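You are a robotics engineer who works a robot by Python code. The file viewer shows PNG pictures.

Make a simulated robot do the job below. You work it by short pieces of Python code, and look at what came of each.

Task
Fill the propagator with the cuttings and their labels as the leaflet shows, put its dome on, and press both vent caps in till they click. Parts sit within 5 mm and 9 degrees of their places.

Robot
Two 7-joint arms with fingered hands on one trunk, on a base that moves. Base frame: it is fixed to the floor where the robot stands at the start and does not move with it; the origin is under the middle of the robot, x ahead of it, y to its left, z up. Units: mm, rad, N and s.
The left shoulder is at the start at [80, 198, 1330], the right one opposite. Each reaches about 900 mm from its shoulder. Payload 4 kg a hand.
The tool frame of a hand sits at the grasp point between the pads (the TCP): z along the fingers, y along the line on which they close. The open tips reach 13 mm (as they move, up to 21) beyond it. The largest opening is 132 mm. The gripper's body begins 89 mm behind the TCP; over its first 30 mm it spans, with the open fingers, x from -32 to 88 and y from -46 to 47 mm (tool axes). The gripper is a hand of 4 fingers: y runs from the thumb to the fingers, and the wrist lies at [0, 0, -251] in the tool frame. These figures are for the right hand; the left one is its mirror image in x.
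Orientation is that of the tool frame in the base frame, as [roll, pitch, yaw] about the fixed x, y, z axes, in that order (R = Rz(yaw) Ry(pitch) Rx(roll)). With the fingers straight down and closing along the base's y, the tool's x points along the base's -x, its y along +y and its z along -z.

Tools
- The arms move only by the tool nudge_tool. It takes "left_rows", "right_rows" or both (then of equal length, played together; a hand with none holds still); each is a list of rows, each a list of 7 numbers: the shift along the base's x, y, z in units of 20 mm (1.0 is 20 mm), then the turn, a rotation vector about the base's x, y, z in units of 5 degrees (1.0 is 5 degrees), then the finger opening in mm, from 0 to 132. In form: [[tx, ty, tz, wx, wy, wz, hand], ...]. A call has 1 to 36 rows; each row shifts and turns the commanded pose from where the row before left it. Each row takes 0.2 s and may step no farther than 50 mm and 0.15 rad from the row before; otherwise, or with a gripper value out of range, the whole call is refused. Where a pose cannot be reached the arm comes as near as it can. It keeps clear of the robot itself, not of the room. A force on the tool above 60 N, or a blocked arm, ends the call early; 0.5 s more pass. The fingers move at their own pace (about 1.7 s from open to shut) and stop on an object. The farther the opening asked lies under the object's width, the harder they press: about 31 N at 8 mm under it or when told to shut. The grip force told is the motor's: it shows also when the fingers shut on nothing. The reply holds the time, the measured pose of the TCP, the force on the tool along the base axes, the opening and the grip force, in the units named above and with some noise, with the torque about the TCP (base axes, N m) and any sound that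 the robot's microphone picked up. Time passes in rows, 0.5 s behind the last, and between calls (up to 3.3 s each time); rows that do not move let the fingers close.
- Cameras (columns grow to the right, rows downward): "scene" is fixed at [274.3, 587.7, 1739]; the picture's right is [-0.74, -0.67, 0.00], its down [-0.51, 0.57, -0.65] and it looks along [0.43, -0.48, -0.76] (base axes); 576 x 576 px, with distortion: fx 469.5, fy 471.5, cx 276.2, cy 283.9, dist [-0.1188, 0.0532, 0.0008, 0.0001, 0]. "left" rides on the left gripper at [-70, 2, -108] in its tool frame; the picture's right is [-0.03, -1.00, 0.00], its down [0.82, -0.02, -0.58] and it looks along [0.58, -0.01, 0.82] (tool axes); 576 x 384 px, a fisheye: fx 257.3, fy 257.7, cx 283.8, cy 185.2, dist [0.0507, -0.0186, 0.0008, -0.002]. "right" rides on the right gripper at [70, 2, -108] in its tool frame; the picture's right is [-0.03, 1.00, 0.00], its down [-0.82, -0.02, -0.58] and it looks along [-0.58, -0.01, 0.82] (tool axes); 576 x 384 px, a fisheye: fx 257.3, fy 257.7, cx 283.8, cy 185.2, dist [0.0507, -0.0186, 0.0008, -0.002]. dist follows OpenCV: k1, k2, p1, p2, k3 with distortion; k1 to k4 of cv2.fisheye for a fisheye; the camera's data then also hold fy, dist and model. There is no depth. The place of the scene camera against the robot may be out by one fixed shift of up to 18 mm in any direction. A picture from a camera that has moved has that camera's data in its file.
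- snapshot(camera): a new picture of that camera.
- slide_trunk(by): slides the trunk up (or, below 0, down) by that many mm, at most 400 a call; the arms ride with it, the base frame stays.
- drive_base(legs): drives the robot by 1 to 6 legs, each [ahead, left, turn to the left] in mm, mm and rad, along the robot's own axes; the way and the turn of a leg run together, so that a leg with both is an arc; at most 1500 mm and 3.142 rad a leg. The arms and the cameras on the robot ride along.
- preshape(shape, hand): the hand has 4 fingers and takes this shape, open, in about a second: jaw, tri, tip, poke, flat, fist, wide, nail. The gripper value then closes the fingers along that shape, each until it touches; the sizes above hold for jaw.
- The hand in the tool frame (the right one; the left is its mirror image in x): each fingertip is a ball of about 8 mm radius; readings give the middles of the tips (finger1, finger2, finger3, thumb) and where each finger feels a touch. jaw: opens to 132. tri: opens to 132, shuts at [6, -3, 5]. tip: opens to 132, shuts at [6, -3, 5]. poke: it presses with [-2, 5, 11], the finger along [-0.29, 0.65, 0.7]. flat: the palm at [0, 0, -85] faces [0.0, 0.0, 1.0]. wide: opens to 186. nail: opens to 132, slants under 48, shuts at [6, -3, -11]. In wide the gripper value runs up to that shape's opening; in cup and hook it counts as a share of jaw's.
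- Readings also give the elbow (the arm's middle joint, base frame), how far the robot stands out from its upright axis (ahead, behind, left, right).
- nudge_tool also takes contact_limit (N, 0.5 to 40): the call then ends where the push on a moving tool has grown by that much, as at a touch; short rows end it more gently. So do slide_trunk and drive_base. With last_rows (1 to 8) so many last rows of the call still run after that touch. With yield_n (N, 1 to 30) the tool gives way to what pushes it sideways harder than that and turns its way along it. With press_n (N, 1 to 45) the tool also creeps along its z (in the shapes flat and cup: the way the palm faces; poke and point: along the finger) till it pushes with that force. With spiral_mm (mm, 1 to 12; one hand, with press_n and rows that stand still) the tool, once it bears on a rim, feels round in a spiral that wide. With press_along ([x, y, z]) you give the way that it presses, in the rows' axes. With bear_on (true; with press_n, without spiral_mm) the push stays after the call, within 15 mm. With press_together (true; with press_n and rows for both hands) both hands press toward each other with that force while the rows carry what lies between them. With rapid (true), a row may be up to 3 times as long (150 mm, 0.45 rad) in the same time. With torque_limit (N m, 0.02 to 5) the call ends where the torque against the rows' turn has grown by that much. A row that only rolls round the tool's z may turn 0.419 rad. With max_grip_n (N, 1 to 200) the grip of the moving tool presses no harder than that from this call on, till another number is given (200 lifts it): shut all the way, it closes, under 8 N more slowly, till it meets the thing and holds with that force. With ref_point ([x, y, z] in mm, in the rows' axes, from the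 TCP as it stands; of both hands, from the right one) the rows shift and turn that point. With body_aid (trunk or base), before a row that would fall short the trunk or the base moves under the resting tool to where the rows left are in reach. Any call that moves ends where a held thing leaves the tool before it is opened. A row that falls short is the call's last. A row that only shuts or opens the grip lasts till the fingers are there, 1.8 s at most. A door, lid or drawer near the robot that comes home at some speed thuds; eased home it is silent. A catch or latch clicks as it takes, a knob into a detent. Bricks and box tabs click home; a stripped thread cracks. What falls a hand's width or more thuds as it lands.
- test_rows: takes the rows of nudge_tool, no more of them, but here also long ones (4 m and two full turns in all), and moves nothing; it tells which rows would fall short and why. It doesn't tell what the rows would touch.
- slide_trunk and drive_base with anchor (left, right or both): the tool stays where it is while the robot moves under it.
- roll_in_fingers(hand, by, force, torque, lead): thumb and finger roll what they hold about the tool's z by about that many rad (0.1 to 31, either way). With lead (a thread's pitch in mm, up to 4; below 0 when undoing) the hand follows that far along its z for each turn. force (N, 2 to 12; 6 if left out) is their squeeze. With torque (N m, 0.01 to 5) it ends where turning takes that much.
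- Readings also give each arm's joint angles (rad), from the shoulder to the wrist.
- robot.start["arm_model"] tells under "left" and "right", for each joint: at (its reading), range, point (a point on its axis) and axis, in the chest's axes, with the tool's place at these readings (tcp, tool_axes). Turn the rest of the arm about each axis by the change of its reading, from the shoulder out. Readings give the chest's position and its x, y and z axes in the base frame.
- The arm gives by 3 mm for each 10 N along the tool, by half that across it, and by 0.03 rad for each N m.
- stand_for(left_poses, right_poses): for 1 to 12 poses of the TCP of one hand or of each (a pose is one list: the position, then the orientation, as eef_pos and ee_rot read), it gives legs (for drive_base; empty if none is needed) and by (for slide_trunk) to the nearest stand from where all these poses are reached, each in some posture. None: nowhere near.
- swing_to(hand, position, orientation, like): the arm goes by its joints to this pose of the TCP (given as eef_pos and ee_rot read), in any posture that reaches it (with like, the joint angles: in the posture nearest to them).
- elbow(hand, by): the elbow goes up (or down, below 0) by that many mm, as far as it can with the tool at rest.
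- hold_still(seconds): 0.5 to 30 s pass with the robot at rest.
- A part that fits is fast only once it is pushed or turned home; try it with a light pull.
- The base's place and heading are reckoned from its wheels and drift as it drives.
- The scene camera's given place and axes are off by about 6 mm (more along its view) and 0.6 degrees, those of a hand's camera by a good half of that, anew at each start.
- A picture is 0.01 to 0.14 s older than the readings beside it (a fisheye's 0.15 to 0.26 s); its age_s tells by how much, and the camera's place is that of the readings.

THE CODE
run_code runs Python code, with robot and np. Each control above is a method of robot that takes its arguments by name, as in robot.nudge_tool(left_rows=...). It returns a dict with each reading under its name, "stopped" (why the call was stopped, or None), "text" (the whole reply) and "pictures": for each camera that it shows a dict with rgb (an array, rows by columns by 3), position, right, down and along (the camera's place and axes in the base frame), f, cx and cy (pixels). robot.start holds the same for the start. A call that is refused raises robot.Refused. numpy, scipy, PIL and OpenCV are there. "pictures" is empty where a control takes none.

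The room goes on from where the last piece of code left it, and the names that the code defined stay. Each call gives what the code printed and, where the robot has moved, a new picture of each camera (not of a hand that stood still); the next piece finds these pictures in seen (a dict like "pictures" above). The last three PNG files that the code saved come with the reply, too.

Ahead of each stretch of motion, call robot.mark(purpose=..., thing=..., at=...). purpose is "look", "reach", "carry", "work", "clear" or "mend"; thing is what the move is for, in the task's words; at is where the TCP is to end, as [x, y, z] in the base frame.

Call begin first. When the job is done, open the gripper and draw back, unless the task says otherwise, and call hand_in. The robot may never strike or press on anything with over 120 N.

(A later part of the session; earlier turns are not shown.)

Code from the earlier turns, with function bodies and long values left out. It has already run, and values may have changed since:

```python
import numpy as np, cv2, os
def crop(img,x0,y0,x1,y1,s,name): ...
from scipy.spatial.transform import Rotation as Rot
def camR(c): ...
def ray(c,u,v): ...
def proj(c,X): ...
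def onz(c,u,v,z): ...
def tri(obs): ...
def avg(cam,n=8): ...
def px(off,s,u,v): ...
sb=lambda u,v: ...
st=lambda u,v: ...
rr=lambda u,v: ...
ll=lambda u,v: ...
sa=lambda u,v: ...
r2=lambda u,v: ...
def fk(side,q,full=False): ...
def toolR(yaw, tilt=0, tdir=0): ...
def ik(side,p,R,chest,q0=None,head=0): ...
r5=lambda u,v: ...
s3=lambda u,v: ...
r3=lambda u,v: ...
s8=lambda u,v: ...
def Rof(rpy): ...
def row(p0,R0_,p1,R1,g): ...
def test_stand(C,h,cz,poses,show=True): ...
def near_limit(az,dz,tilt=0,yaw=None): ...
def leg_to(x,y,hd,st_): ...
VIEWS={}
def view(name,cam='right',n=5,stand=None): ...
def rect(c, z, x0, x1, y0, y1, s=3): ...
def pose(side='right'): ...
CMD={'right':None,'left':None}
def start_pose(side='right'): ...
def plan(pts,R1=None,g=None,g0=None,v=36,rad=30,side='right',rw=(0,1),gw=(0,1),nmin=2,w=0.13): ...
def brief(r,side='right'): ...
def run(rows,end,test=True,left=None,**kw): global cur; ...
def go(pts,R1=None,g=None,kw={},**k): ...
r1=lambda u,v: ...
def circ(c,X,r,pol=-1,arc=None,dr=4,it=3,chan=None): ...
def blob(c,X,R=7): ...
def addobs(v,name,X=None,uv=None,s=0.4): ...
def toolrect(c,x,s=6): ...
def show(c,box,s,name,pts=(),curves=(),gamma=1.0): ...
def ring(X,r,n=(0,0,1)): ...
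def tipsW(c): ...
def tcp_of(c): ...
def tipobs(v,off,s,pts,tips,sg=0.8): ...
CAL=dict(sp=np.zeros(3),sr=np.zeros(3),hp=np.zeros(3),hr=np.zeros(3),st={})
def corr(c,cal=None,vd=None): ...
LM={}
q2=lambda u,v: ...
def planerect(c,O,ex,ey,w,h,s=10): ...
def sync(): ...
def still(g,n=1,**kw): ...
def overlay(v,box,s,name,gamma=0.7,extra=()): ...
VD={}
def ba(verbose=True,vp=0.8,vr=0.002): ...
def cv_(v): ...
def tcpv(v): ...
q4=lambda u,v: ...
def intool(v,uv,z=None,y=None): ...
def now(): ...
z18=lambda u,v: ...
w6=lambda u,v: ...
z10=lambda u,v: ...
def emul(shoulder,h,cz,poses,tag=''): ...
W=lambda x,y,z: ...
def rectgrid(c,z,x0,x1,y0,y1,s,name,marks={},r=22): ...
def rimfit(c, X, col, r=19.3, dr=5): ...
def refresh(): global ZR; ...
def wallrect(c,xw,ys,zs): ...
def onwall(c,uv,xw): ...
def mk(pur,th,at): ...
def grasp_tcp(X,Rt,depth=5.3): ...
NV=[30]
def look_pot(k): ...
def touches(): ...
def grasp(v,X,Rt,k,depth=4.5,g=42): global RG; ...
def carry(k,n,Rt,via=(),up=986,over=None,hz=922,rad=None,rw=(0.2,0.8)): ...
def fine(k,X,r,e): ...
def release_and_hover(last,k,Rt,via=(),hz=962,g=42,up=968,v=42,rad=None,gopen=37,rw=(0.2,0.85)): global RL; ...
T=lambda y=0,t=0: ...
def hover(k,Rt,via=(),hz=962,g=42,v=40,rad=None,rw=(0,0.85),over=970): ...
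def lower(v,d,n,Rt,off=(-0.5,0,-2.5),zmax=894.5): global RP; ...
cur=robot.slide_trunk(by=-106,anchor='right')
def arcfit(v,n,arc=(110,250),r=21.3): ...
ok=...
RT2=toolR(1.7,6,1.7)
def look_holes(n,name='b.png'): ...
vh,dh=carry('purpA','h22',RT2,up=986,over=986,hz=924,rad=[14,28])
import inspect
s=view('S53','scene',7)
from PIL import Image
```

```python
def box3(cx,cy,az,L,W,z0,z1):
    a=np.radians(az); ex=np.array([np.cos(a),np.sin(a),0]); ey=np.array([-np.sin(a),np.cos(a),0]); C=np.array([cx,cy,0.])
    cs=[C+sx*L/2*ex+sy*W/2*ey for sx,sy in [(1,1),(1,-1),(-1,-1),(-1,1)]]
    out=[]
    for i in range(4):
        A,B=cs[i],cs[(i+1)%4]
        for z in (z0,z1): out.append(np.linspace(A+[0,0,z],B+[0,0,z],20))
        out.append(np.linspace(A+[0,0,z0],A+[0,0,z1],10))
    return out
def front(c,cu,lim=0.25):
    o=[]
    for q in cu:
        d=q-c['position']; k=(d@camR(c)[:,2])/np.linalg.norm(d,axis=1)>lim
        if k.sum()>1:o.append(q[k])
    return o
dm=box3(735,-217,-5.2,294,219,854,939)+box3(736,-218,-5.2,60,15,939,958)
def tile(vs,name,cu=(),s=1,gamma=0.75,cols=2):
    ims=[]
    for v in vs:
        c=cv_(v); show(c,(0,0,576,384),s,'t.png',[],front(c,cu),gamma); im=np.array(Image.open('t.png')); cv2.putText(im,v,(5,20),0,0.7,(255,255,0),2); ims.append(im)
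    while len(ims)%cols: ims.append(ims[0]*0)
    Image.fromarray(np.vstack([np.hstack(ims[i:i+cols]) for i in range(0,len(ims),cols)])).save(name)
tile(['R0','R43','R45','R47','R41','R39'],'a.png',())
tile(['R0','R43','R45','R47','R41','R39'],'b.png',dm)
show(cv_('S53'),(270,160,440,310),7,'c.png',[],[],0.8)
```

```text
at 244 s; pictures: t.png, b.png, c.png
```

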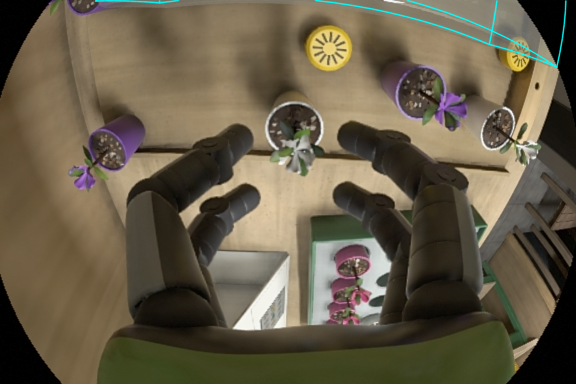

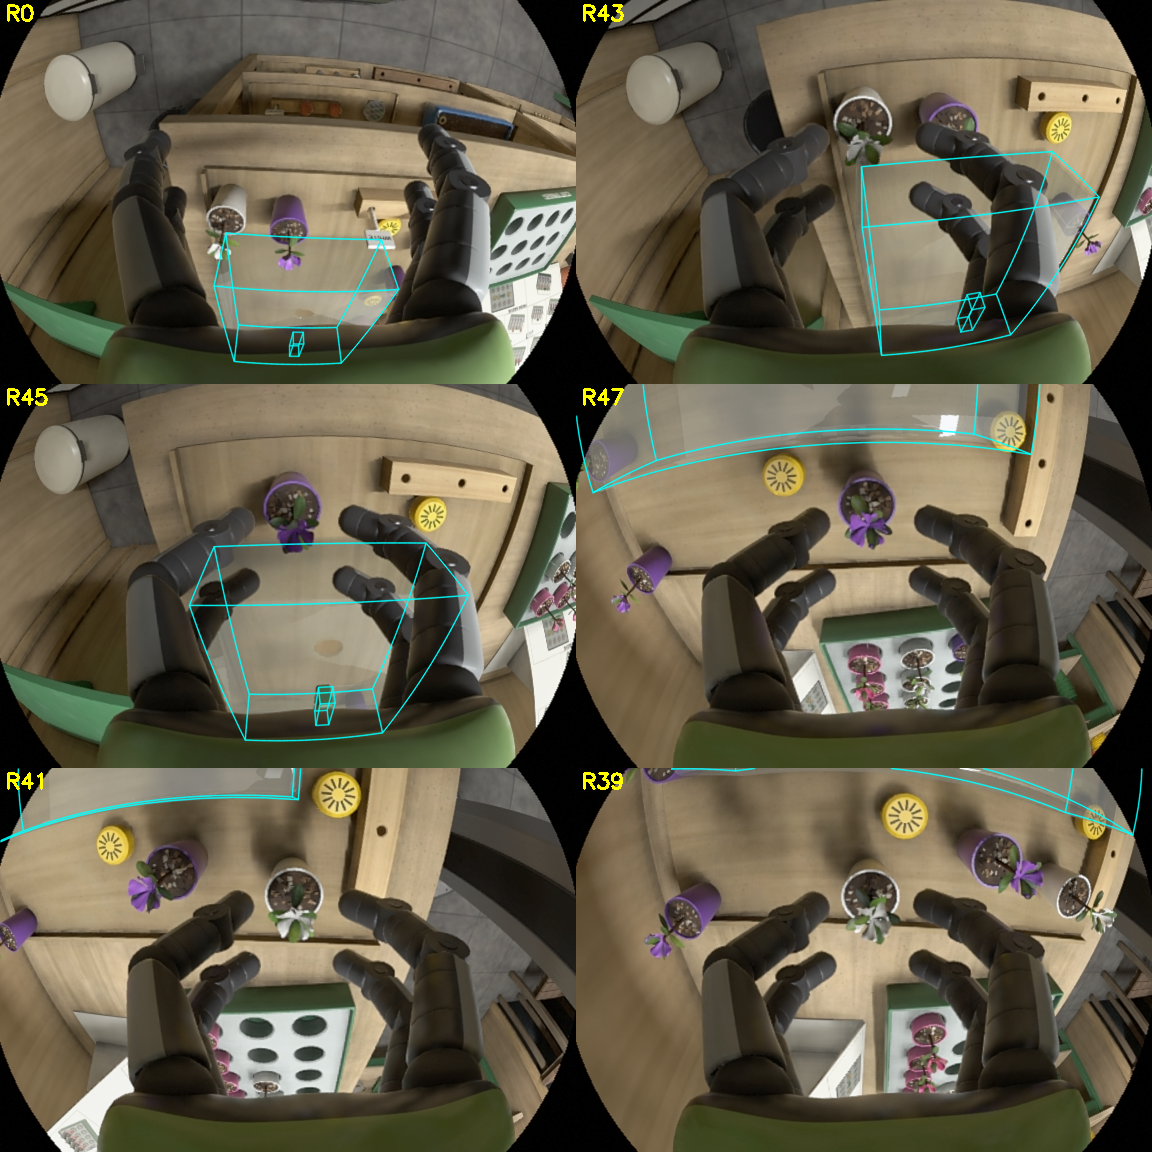

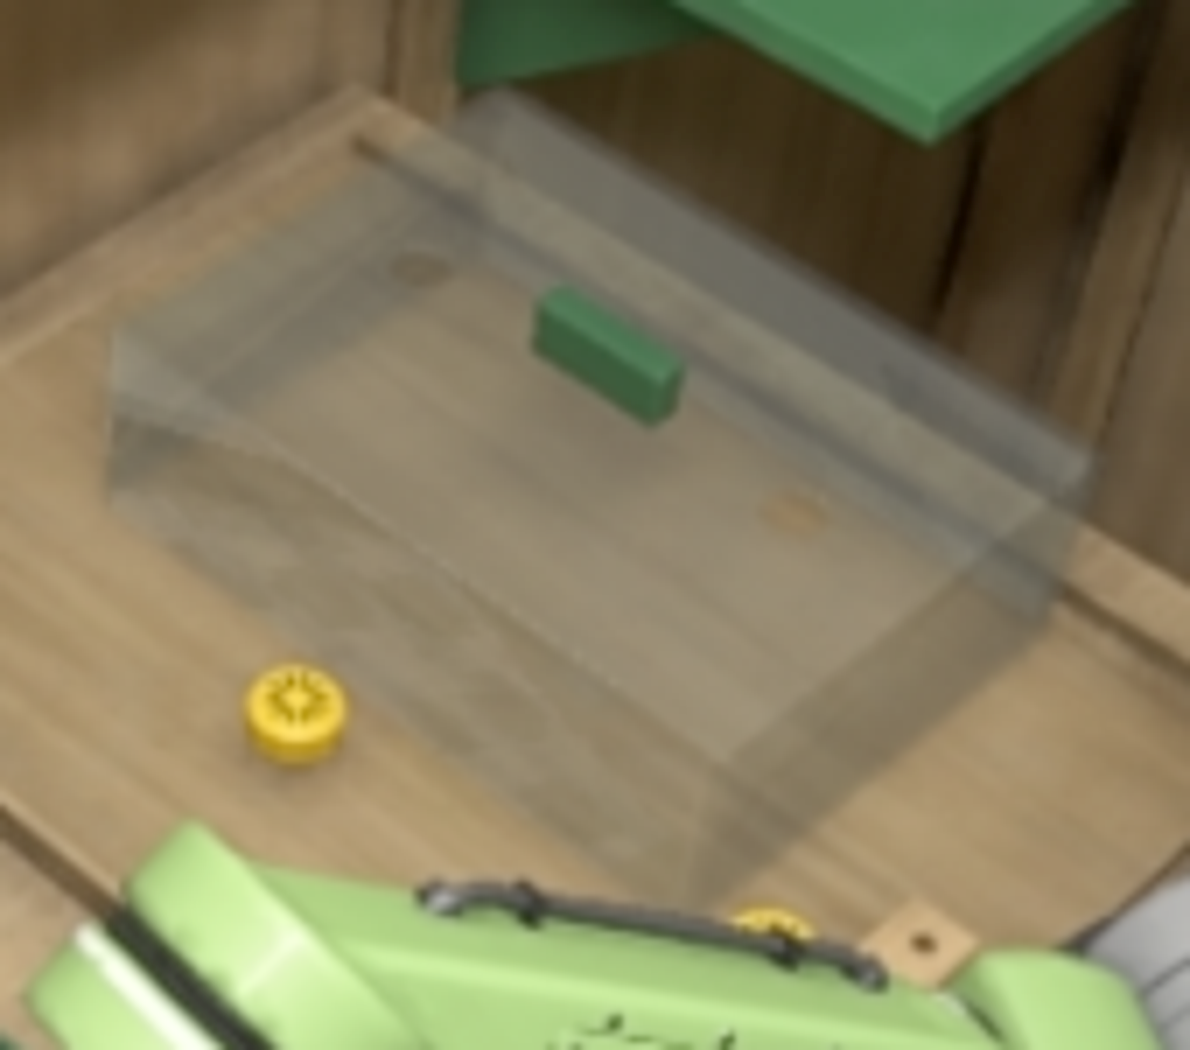

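```python
c=cv_('S53')
dm=box3(735,-217,-5.2,294,219,854,939)+box3(736,-218,-5.2,60,15,939,958)+[ring([735+90*np.cos(np.radians(-5.2))*s,-217+90*np.sin(np.radians(-5.2))*s,939],10) for s in (1,-1)]
show(c,(270,160,440,310),7,'c.png',[],dm,0.8)
sh=(320,-89)
emul(sh,22.2,1426,[((579,218,968),toolR(1.7,6,1.7)),((640,0,980),toolR(-2)),((735,-218,982),toolR(-5.2)),((735,-218,955),toolR(-5.2)),((735,-218,985),toolR(-5.2)),((680,-200,1000),toolR(0)),((660,-100,1055),toolR(25)),((650,50,1060),toolR(55)),((644,270,1060),toolR(91.7)),((644,270,971),toolR(91.7))],'dome')
emul(sh,22.2,1426,[((644,270,1000),toolR(91.7)),((700,80,990),toolR(91.7)),((758,-74,910),toolR(91.7)),((758,-74,868),toolR(91.7)),((758,-74,985),toolR(91.7)),((641,358,1000),toolR(91.7)),((641,358,970),toolR(91.7))],'capF')
emul(sh,22.2,1426,[((644,270,1000),toolR(91.7)),((600,80,990),toolR(45)),((565,-96,910),toolR(0)),((565,-96,868),toolR(0)),((565,-96,920),toolR(0)),((600,50,990),toolR(0)),((646,178,990),toolR(0))],'capN')
```

```text
dome [172.8  64. ] every row is in reach
capF [172.8  64. ] every row is in reach
capN [172.8  64. ] every row is in reach
at 244 s; pictures: scene, c.png
```

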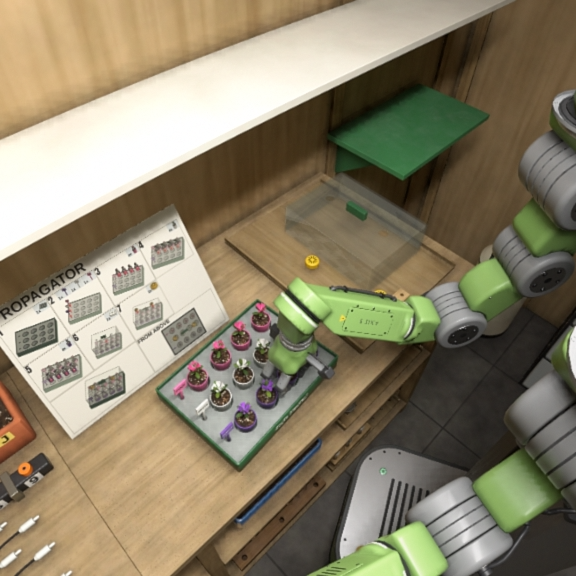

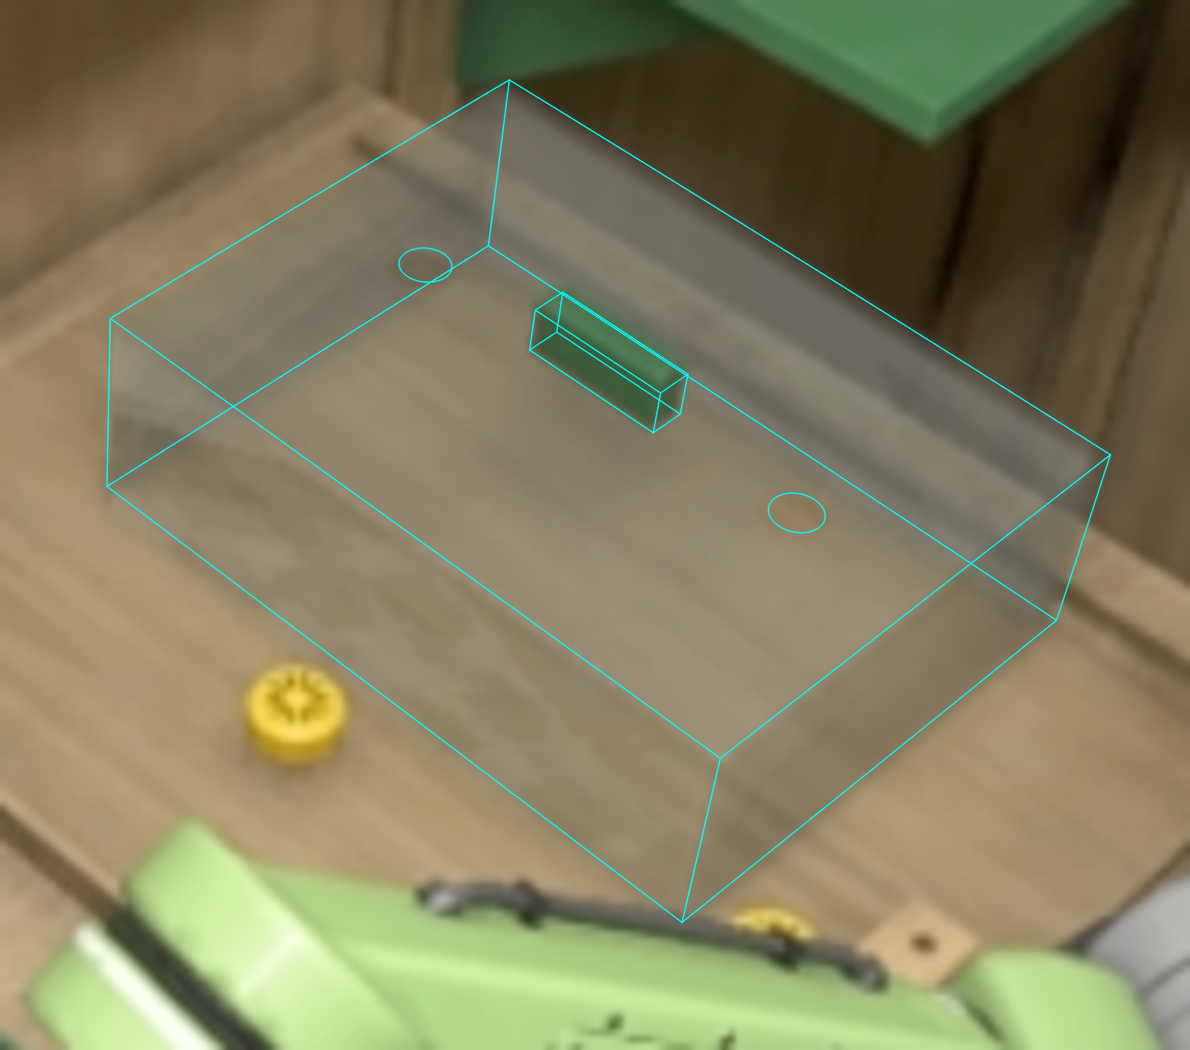

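```python
p,R=now()
mk('clear','purple cutting',[p[0],p[1],p[2]+78])
still(37,1)
print('touches',touches())
if touches()==0 or cur['right_finger_gap']>35:
    cur=robot.slide_trunk(by=78); brief(cur)
    CMD['right']=None
    p,R=now(); print(p)
```

```text
t 244.8 stop: None pos [578.0, 219.1, 890.2] rot [-3.14, 0.107, -3.112] F [-0.2, -0.5, 1.1] T [0.01, 0.01, -0.03] gap 36.2 grip 0.1
  tips [[17.6, 24.0, 4.2], [-18.3, 21.6, 4.4], [-17.8, -22.3, 3.8], [19.0, -23.9, 4.1]] q [-0.536, -0.068, 0.51, 1.566, 2.053, 2.519, 1.431] chest [173.2, 63.2, 1348.3]
  > right_mean force: [0.08, -0.44, 0.71]
  > right_touch: [[22.9, 22.4, 13.3], -, -, [22.9, -26.6, 13.4]]
  > right joints allow a turn about the tool's z of: [1.571, -4.712]
touches 2
t 246.3 stop: None pos [579.1, 218.4, 966.1] rot [-3.14, 0.107, -3.112] F [0.3, -0.7, 1.0] T [0.01, 0.02, -0.02] gap 37.9 grip 0.2
  tips [[18.3, 26.0, 5.0], [-17.7, 26.1, 5.1], [-17.6, -27.0, 5.4], [19.0, -26.3, 4.4]] q [-0.536, -0.075, 0.525, 1.555, 2.054, 2.517, 1.433] chest [172.6, 63.5, 1423.4]
[580.1 218.4 967. ]
at 246 s; pictures: scene, right, left
```

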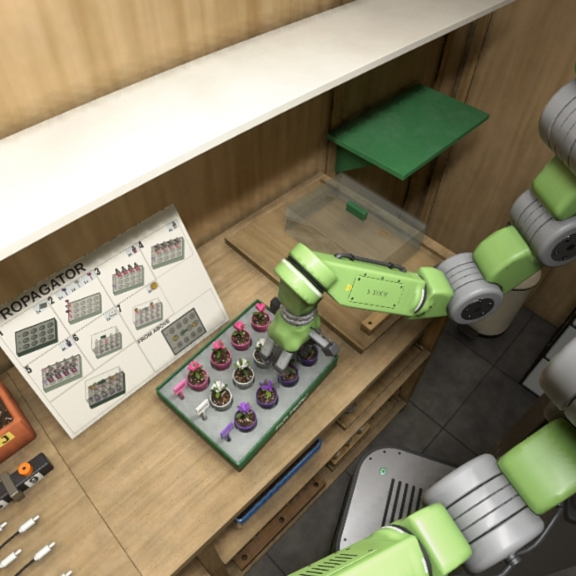

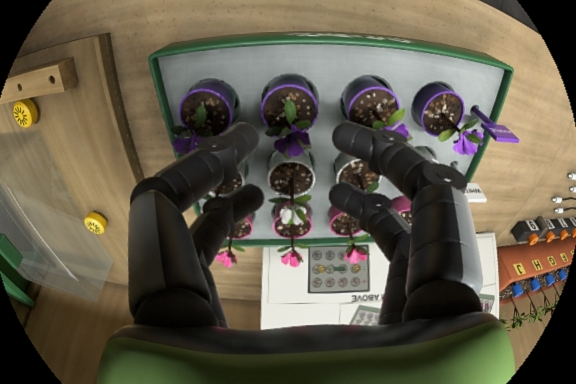

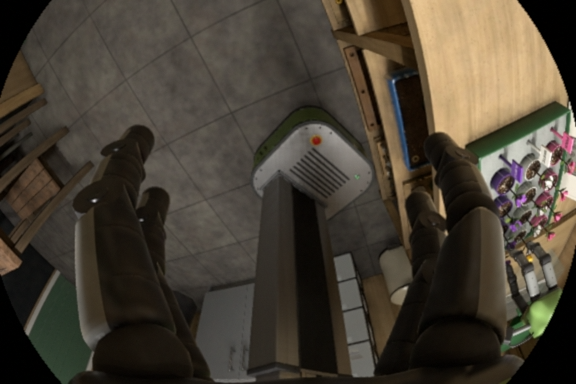

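```python
view('R54','right',6); view('S54','scene',6)
mk('reach','dome',[736,-218,955])
go([(600,150,978),(736,-218,982)],toolR(-5.2),46,v=40,rad=60)
view('R55','right',6); view('S55','scene',6)
show(cv_('R55'),(0,0,576,384),2,'a.png',[],front(cv_('R55'),dm),0.8)
show(cv_('R55'),(0,0,576,384),2,'b.png',[],[],0.8)
```

```text
t 250.1 stop: None pos [733.9, -217.7, 980.3] rot [3.14, -0.002, 3.055] F [-0.5, 0.0, 0.4] T [-0.04, 0.02, -0.03] gap 45.9 grip 0.0
  tips [[18.2, 30.2, 4.7], [-18.2, 30.1, 5.2], [-18.2, -31.3, 5.1], [19.0, -31.6, 5.0]] q [0.691, -0.014, 0.737, 1.229, 2.121, 2.552, 0.332] chest [173.6, 63.4, 1424.9]
  > right joints allow a turn about the tool's z of: [2.793, -3.665]
at 250 s; pictures: scene, right, a.png, b.png
```

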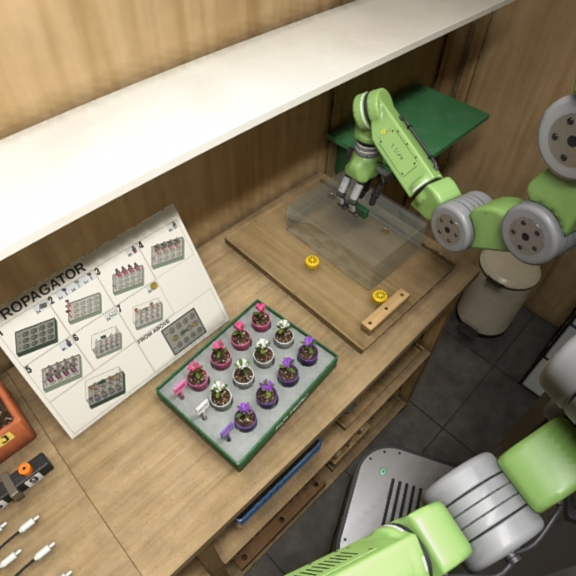

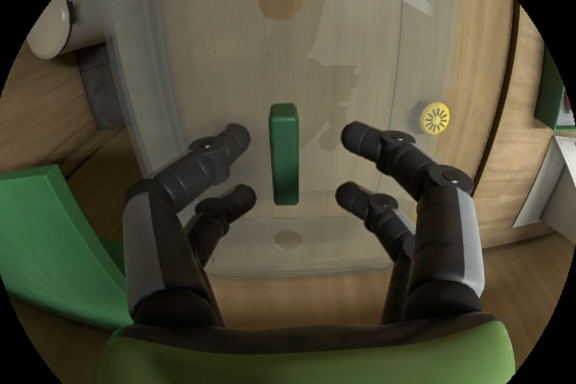

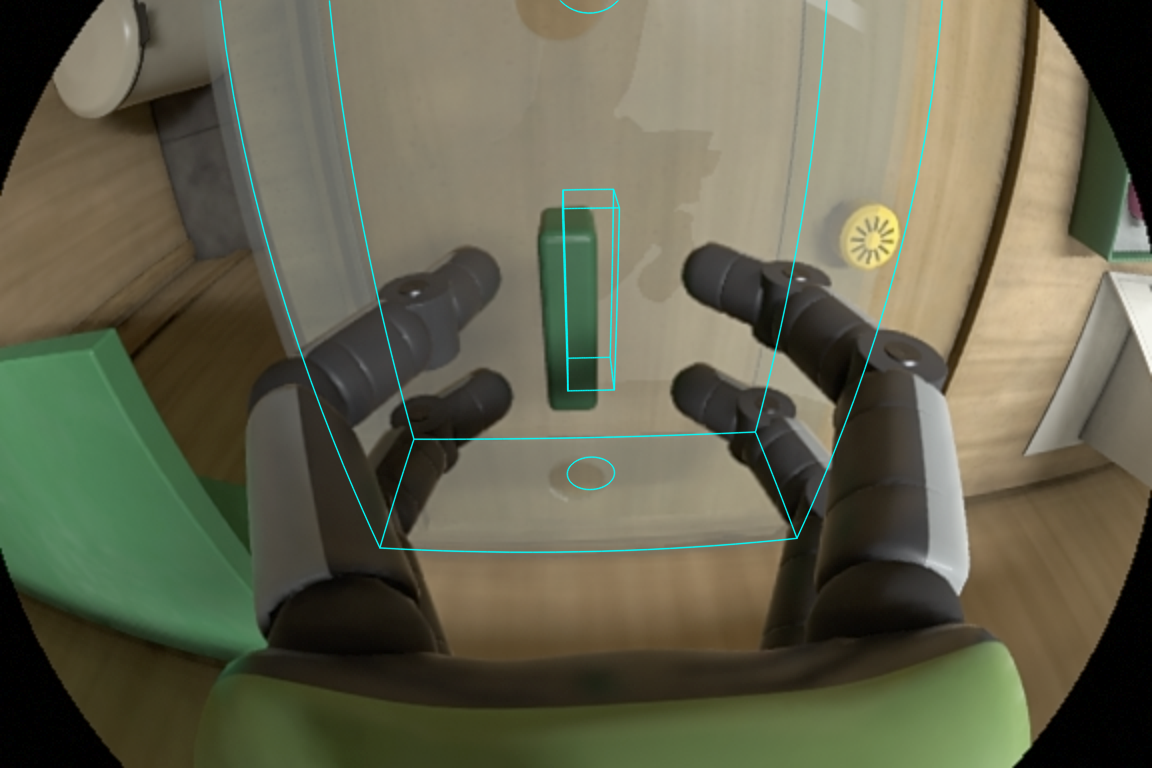

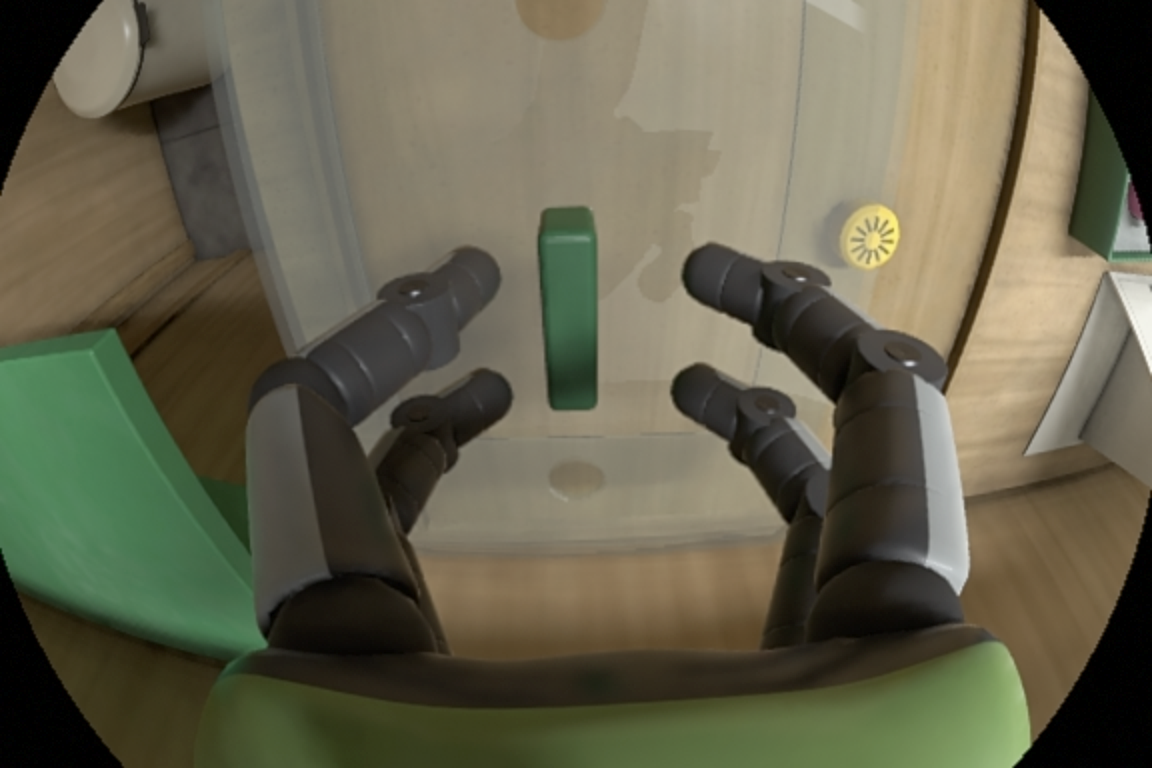

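```python
def enh(v,box,s,name,lo=1,hi=99):
    x0,y0,x1,y1=box; a=VIEWS[v]['rgb'][y0:y1,x0:x1].astype(float); l,h=np.percentile(a,[lo,hi]); a=np.clip((a-l)/(h-l),0,1)*255
    Image.fromarray(a.astype(np.uint8)).resize(((x1-x0)*s,(y1-y0)*s),Image.BICUBIC).save(name)
enh('R55',(190,0,420,290),4,'a.png',10,99)
enh('R45',(170,140,490,340),4,'b.png',15,99)
enh('R0',(190,220,420,340),5,'c.png',15,99)
```

```text
at 250 s; pictures: a.png, b.png, c.png
```

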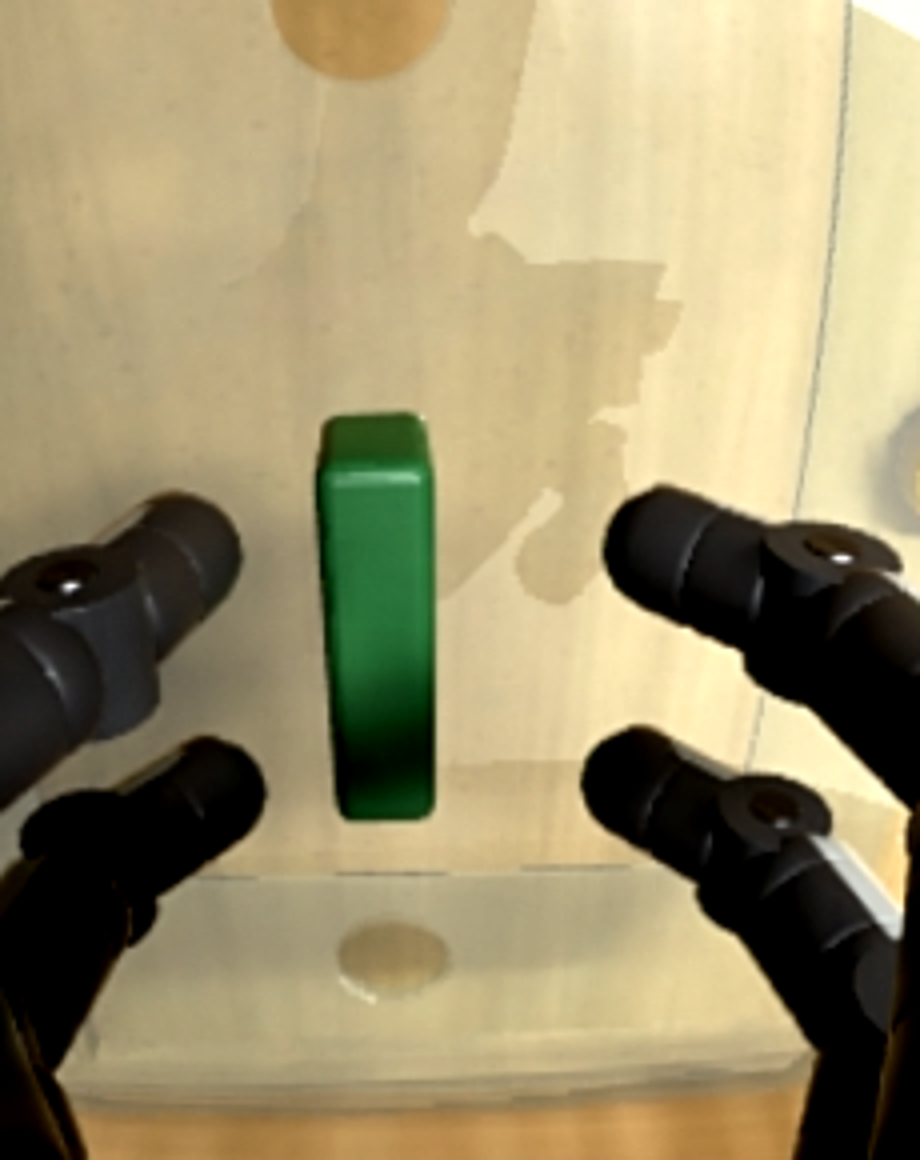

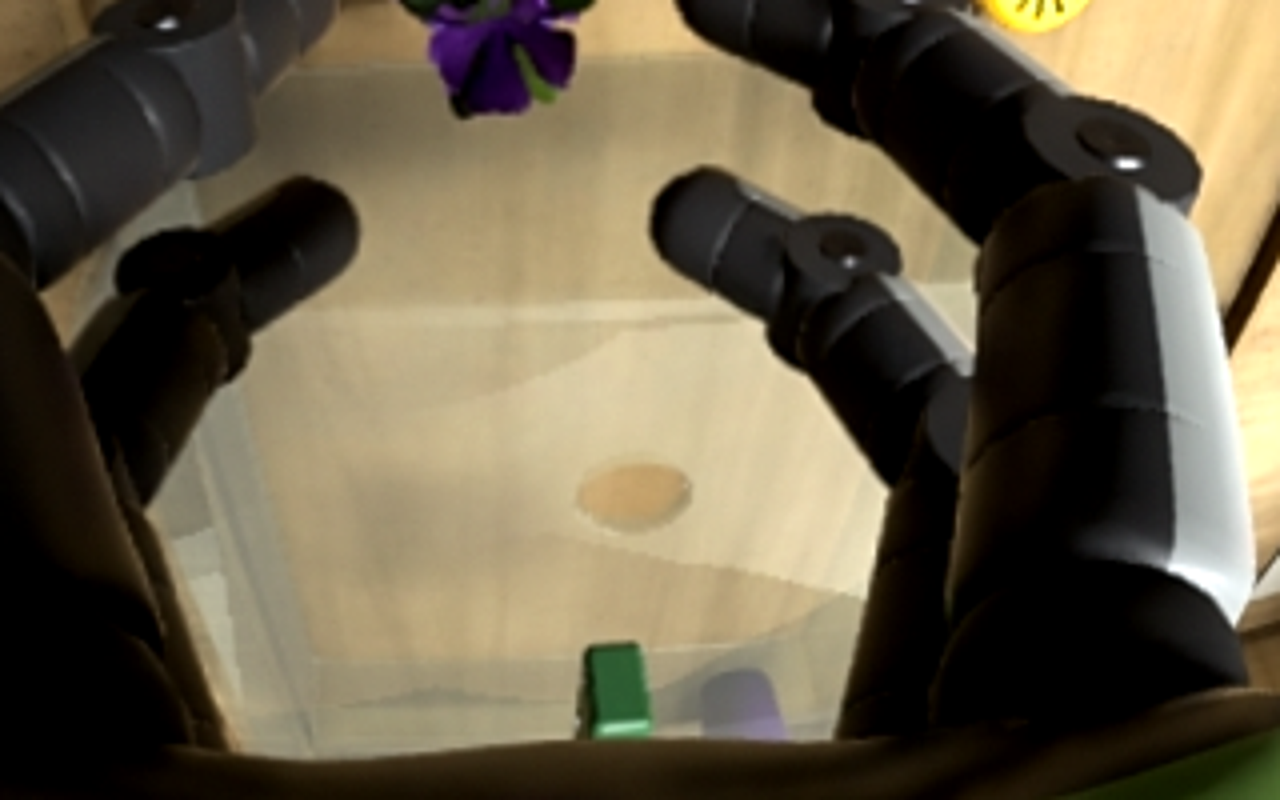

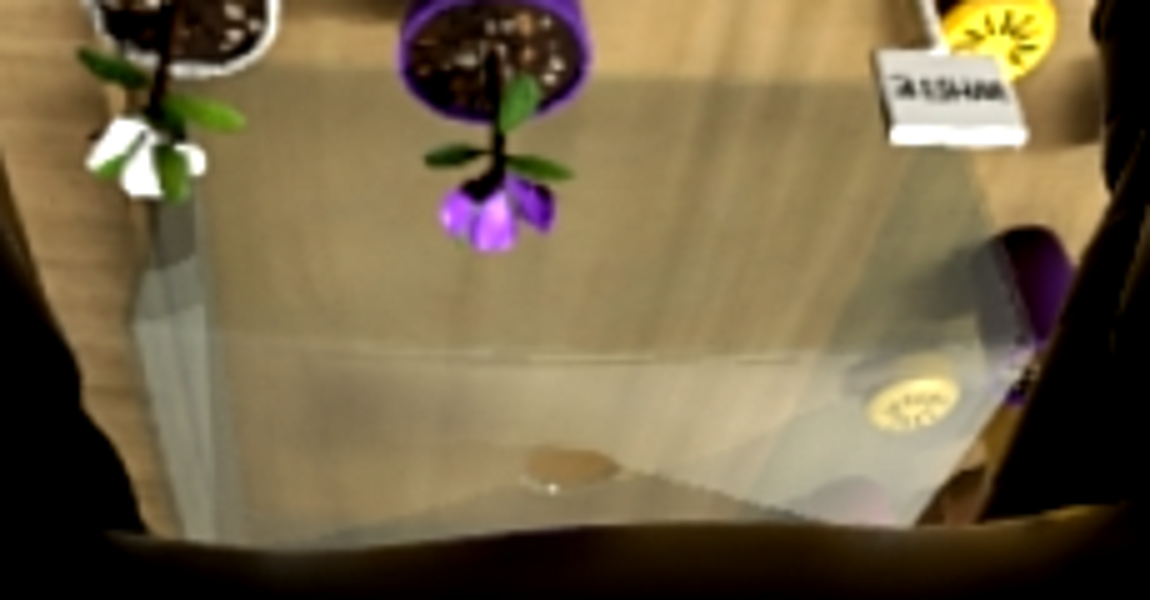

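```python
A=lambda u,v:(cv_('R55'),*px((190,0),4,u,v)); B=lambda u,v:(cv_('R45'),*px((170,140),4,u,v)); C0=lambda u,v:(cv_('R0'),*px((190,220),5,u,v)); S=lambda u,v:(cv_('S53'),*px((270,160),7,u,v))
print('near vent',tri([A(360,-8),B(633,497),C0(571,470),S(795,513)]))
print('near vent',tri([A(360,-8),B(633,497)]))
print('far vent',tri([A(394,959),S(420,268)]))
print('h near bottom',tri([A(373,413),B(613,643)]))
print('h near top',tri([A(375,475),B(618,728)]))
for z in (938,940,942,944): print(z,onz(*A(360,-8),z),onz(*A(394,959),z),onz(*A(373,413),z))
for z in (958,960,962,964,966): print(z,onz(*A(375,470),z),onz(*A(388,820),z), np.linalg.norm(onz(*A(318,500),z)-onz(*A(435,500),z)))
print(tcp_of(VIEWS['R55']))
def hchan(a): return a[...,2]-a[...,0]
for z in (938,941,944): print(circ(cv_('R55'),[648,-215,z],11,chan=hchan,arc=(-80,80))[:2])
print(circ(cv_('R55'),LM['capF'],17.5,chan=lambda a:a[...,2]-a[...,0])[:2],LM['capF'])
```

```text
near vent (array([ 648.2, -212.6,  935. ]), [array([ 7.7, -2.8]), array([-0.1,  2.3]), array([-3.1, -1.5]), array([-0.2, -0.2])])
near vent (array([ 648.9, -214.6,  932.2]), [array([ 4.3, -0.8]), array([-2.7,  0.4])])
far vent (array([ 831.8, -231.2,  932.2]), [array([ 0.5, -2.4]), array([-0.2, -0.8])])
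h near bottom (array([ 712.3, -219.8,  933. ]), [array([ 4.2, -0.9]), array([-2.5,  0.5])])
h near top (array([ 713.8, -220.3,  957.3]), [array([ 3.8, -0.8]), array([-2. ,  0.4])])
938 [ 649.7 -217.   938. ] [ 828.7 -231.4  938. ] [ 711.1 -222.3  938. ]
940 [ 649.9 -217.   940. ] [ 826.5 -231.2  940. ] [ 710.5 -222.2  940. ]
942 [ 650.1 -217.   942. ] [ 824.4 -231.   942. ] [ 709.9 -222.2  942. ]
944 [ 650.3 -217.   944. ] [ 822.2 -230.8  944. ] [ 709.3 -222.1  944. ]
958 [ 713.  -222.2  958. ] [ 773.5 -227.   958. ] 16.01298284805396
960 [ 712.3 -222.2  960. ] [ 771.8 -226.9  960. ] 15.771012596349335
962 [ 711.6 -222.1  962. ] [ 770.2 -226.7  962. ] 15.529042344644726
964 [ 710.9 -222.   964. ] [ 768.6 -226.6  964. ] 15.287072092940102
966 [ 710.1 -221.9  966. ] [ 766.9 -226.4  966. ] 15.045101841235478
(array([ 735.6, -217.8,  980.9]), array([[-1. ,  0.1,  0. ],
       [ 0.1,  1. ,  0. ],
       [-0. ,  0. , -1. ]]))
(array([ 650.4, -217.3,  938. ]), np.float64(11.623052757562881))
(array([ 650.7, -217.3,  941. ]), np.float64(11.389461763132925))
(array([ 651. , -217.3,  944. ]), np.float64(11.166606457605212))
(array([757.4, -74.6, 867.3]), np.float64(17.648777082932494)) [757.9 -74.4 867.3]
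at 250 s; pictures: none, as the robot has not moved
```

```python
p55,R55_=tcp_of(VIEWS['R55'])
tgt=np.array([740,-224.3,957.]); pc,Rc=CMD['right']
d=tgt-p55; print(d, pc, np.degrees(np.arctan2(-R55_[1,0],-R55_[0,0])))
mk('reach','dome',pc+d)
go([pc+d*[1,1,0.35],pc+d],toolR(-4.7),36,kw=dict(contact_limit=4),v=10,rad=8)
if not cur['stopped']:
    still(0,1,max_grip_n=22)
view('R56','right',6)
show(cv_('R56'),(0,0,576,384),2,'b.png',[],[],0.8)
```

```text
[  4.4  -6.5 -23.9] [ 736. -218.  982.] -4.863168211719993
t 251.8 stop: None pos [740.0, -223.2, 958.7] rot [3.138, -0.005, 3.066] F [-0.1, 0.9, 0.8] T [0.0, 0.02, 0.01] gap 36.2 grip 0.0
  tips [[18.2, 26.6, 4.9], [-18.0, 25.4, 4.8], [-18.1, -26.2, 6.1], [19.4, -26.5, 4.7]] q [0.698, 0.04, 0.632, 1.222, 2.206, 2.438, 0.401] chest [173.6, 63.5, 1424.9]
  > right joints allow a turn about the tool's z of: [2.618, -3.665]
t 253.8 stop: None pos [739.7, -224.5, 957.8] rot [3.138, -0.005, 3.066] F [1.4, 0.4, 0.3] T [-0.04, 0.0, -0.01] gap 13.3 grip 22.0
  tips [[17.2, 11.2, 4.9], [-18.2, 11.5, 3.9], [-17.6, -14.5, 3.7], [18.6, -14.1, 4.4]] q [0.702, 0.04, 0.632, 1.222, 2.208, 2.436, 0.4] chest [173.8, 63.5, 1424.9]
  > right_mean force: [0.07, 0.16, 0.16]
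  > right_touch: [[17.9, 7.4, 6.2], [-18.1, 6.7, 4.3], [-17.8, -9.1, 3.7], [19.0, -8.7, 5.3]]
  > right joints allow a turn about the tool's z of: [2.618, -3.665]
at 254 s; pictures: scene, right, b.png
```

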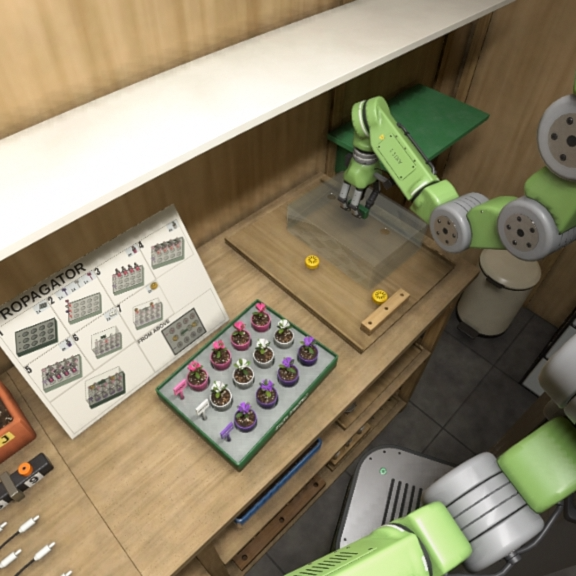

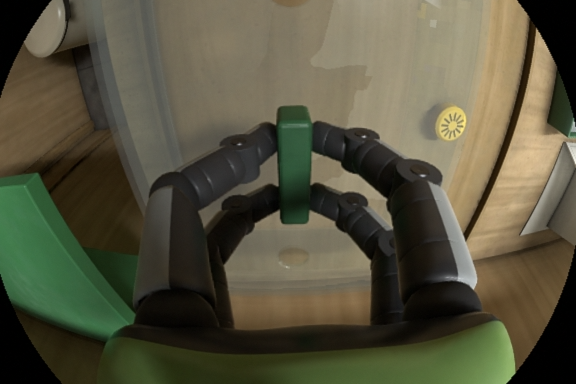

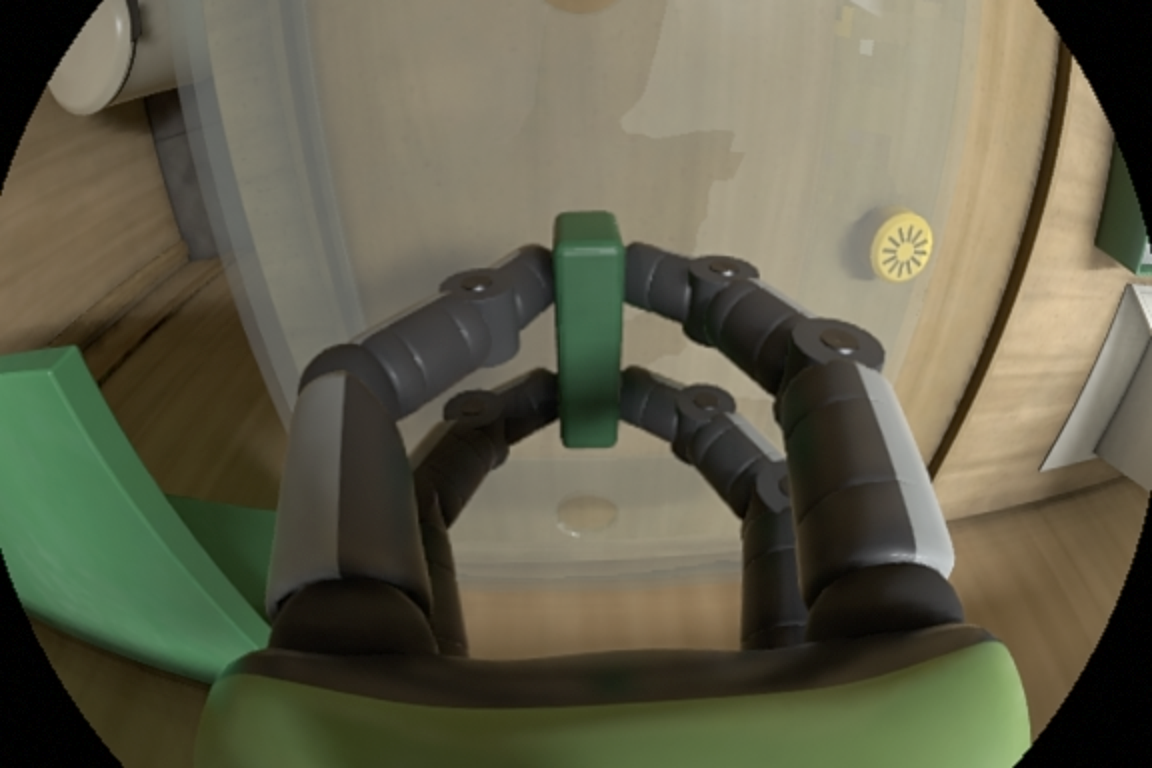

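```python
view('S56','scene',6)
F0=robot.hold_still(seconds=0.5)['text'] if False else None
pts=[(739.5,-224.5,986),(682,-205,990),(650,-110,1060),(643.6,272,1058)]
rows,end=plan(pts,toolR(91.7),0,g0=0,v=32,rad=[14,25,50],rw=(0.2,0.8))
Q=CMD['right'][0]+np.cumsum(np.array(rows)[:,:3],0)*20; Y=-4.7+np.cumsum(np.array(rows)[:,5])*5
for q,y in zip(Q,Y):
    cs=np.array([q[:2]+Rot.from_euler('z',y,degrees=True).as_matrix()[:2,:2]@[a*148,b*111] for a in(1,-1) for b in (1,-1)])
    print(np.round(q),round(y),'bottom',round(q[2]-104),'x',np.round([cs[:,0].min(),cs[:,0].max()]),'y',np.round([cs[:,1].min(),cs[:,1].max()]))
print(robot.test_rows(right_rows=rows)['text'])
```

```text
[ 740. -225.  967.] -5 bottom 863 x [584. 897.] y [-347. -102.]
[ 736. -223.  983.] -5 bottom 879 x [579. 892.] y [-346. -100.]
[ 712. -215.  988.] -5 bottom 884 x [555. 868.] y [-338.  -92.]
[ 688. -204.  992.] -5 bottom 888 x [532. 845.] y [-327.  -81.]
[ 675. -185. 1005.] -5 bottom 901 x [519. 832.] y [-308.  -62.]
[ 668. -165. 1020.] 0 bottom 916 x [520. 817.] y [-276.  -53.]
[ 662. -144. 1035.] 7 bottom 931 x [501. 822.] y [-272.  -16.]
[ 656. -122. 1047.] 14 bottom 943 x [485. 827.] y [-266.   23.]
[ 652.  -97. 1056.] 22 bottom 952 x [473. 830.] y [-255.   61.]
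[ 650.  -71. 1059.] 29 bottom 955 x [466. 833.] y [-240.   98.]
[ 649.  -45. 1060.] 36 bottom 956 x [464. 834.] y [-222.  132.]
[ 648.  -18. 1060.] 43 bottom 956 x [465. 832.] y [-201.  164.]
[ 648.    8. 1059.] 51 bottom 955 x [468. 828.] y [-177.  193.]
[ 648.   35. 1059.] 58 bottom 955 x [475. 820.] y [-150.  219.]
[ 647.   61. 1059.] 65 bottom 955 x [485. 810.] y [-120.  242.]
[ 647.   87. 1059.] 73 bottom 955 x [497. 797.] y [-87. 262.]
[ 646.  114. 1059.] 80 bottom 955 x [511. 781.] y [-51. 279.]
[ 646.  140. 1059.] 87 bottom 955 x [528. 764.] y [-13. 293.]
[ 645.  166. 1059.] 92 bottom 955 x [530. 761.] y [ 15. 318.]
[ 645.  193. 1058.] 92 bottom 954 x [530. 760.] y [ 42. 344.]
[ 644.  219. 1058.] 92 bottom 954 x [529. 760.] y [ 68. 370.]
[ 644.  246. 1058.] 92 bottom 954 x [529. 759.] y [ 94. 397.]
[ 644.  263. 1058.] 92 bottom 954 x [528. 759.] y [112. 414.]
[ 644.  272. 1058.] 92 bottom 954 x [528. 759.] y [121. 423.]
every row is in reach
right fingertips at the last pose, as now bent (base frame): [[632.0, 255.0, 1054.0], [631.0, 291.0, 1055.0], [656.0, 291.0, 1055.0], [657.0, 254.0, 1054.0]]
at 254 s; pictures: scene
```

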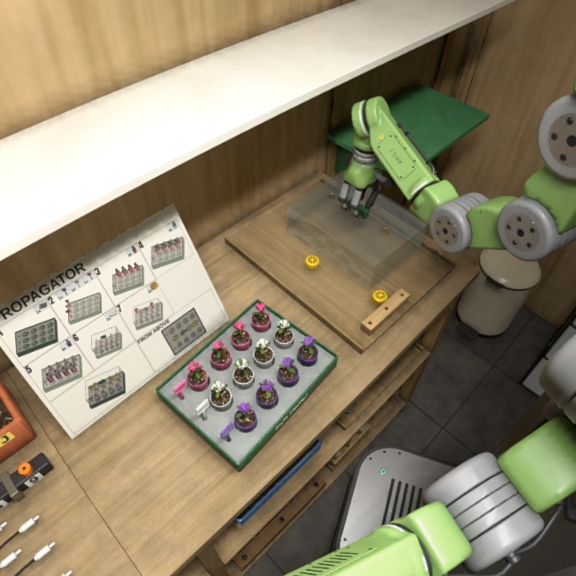

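```python
mk('carry','dome',[643.6,268,974])
run(rows,end,test=False)
view('R57','right',8); view('S57','scene',8)
show(cv_('R57'),(0,0,576,384),2,'a.png',[],[],0.8)
show(cv_('S57'),(130,220,370,480),4,'b.png',[],[],0.9)
```

```text
t 259.5 stop: None pos [642.9, 274.4, 1057.7] rot [3.14, -0.004, -1.538] F [-1.0, -0.1, -2.7] T [0.0, 0.03, 0.02] gap 13.5 grip 21.7
  tips [[17.2, 11.2, 4.9], [-18.2, 11.5, 3.9], [-17.6, -14.5, 3.7], [18.6, -14.1, 4.4]] q [-0.457, 0.11, 1.075, 0.761, 2.124, 2.538, -0.201] chest [172.9, 65.7, 1428.7]
  > right_touch: [[18.2, 7.2, 5.6], [-18.2, 6.1, 3.9], [-17.2, -9.3, 3.5], [19.4, -8.8, 5.2]]
  > right joints allow a turn about the tool's z of: [3.491, -2.967]
at 260 s; pictures: scene, right, a.png, b.png
```

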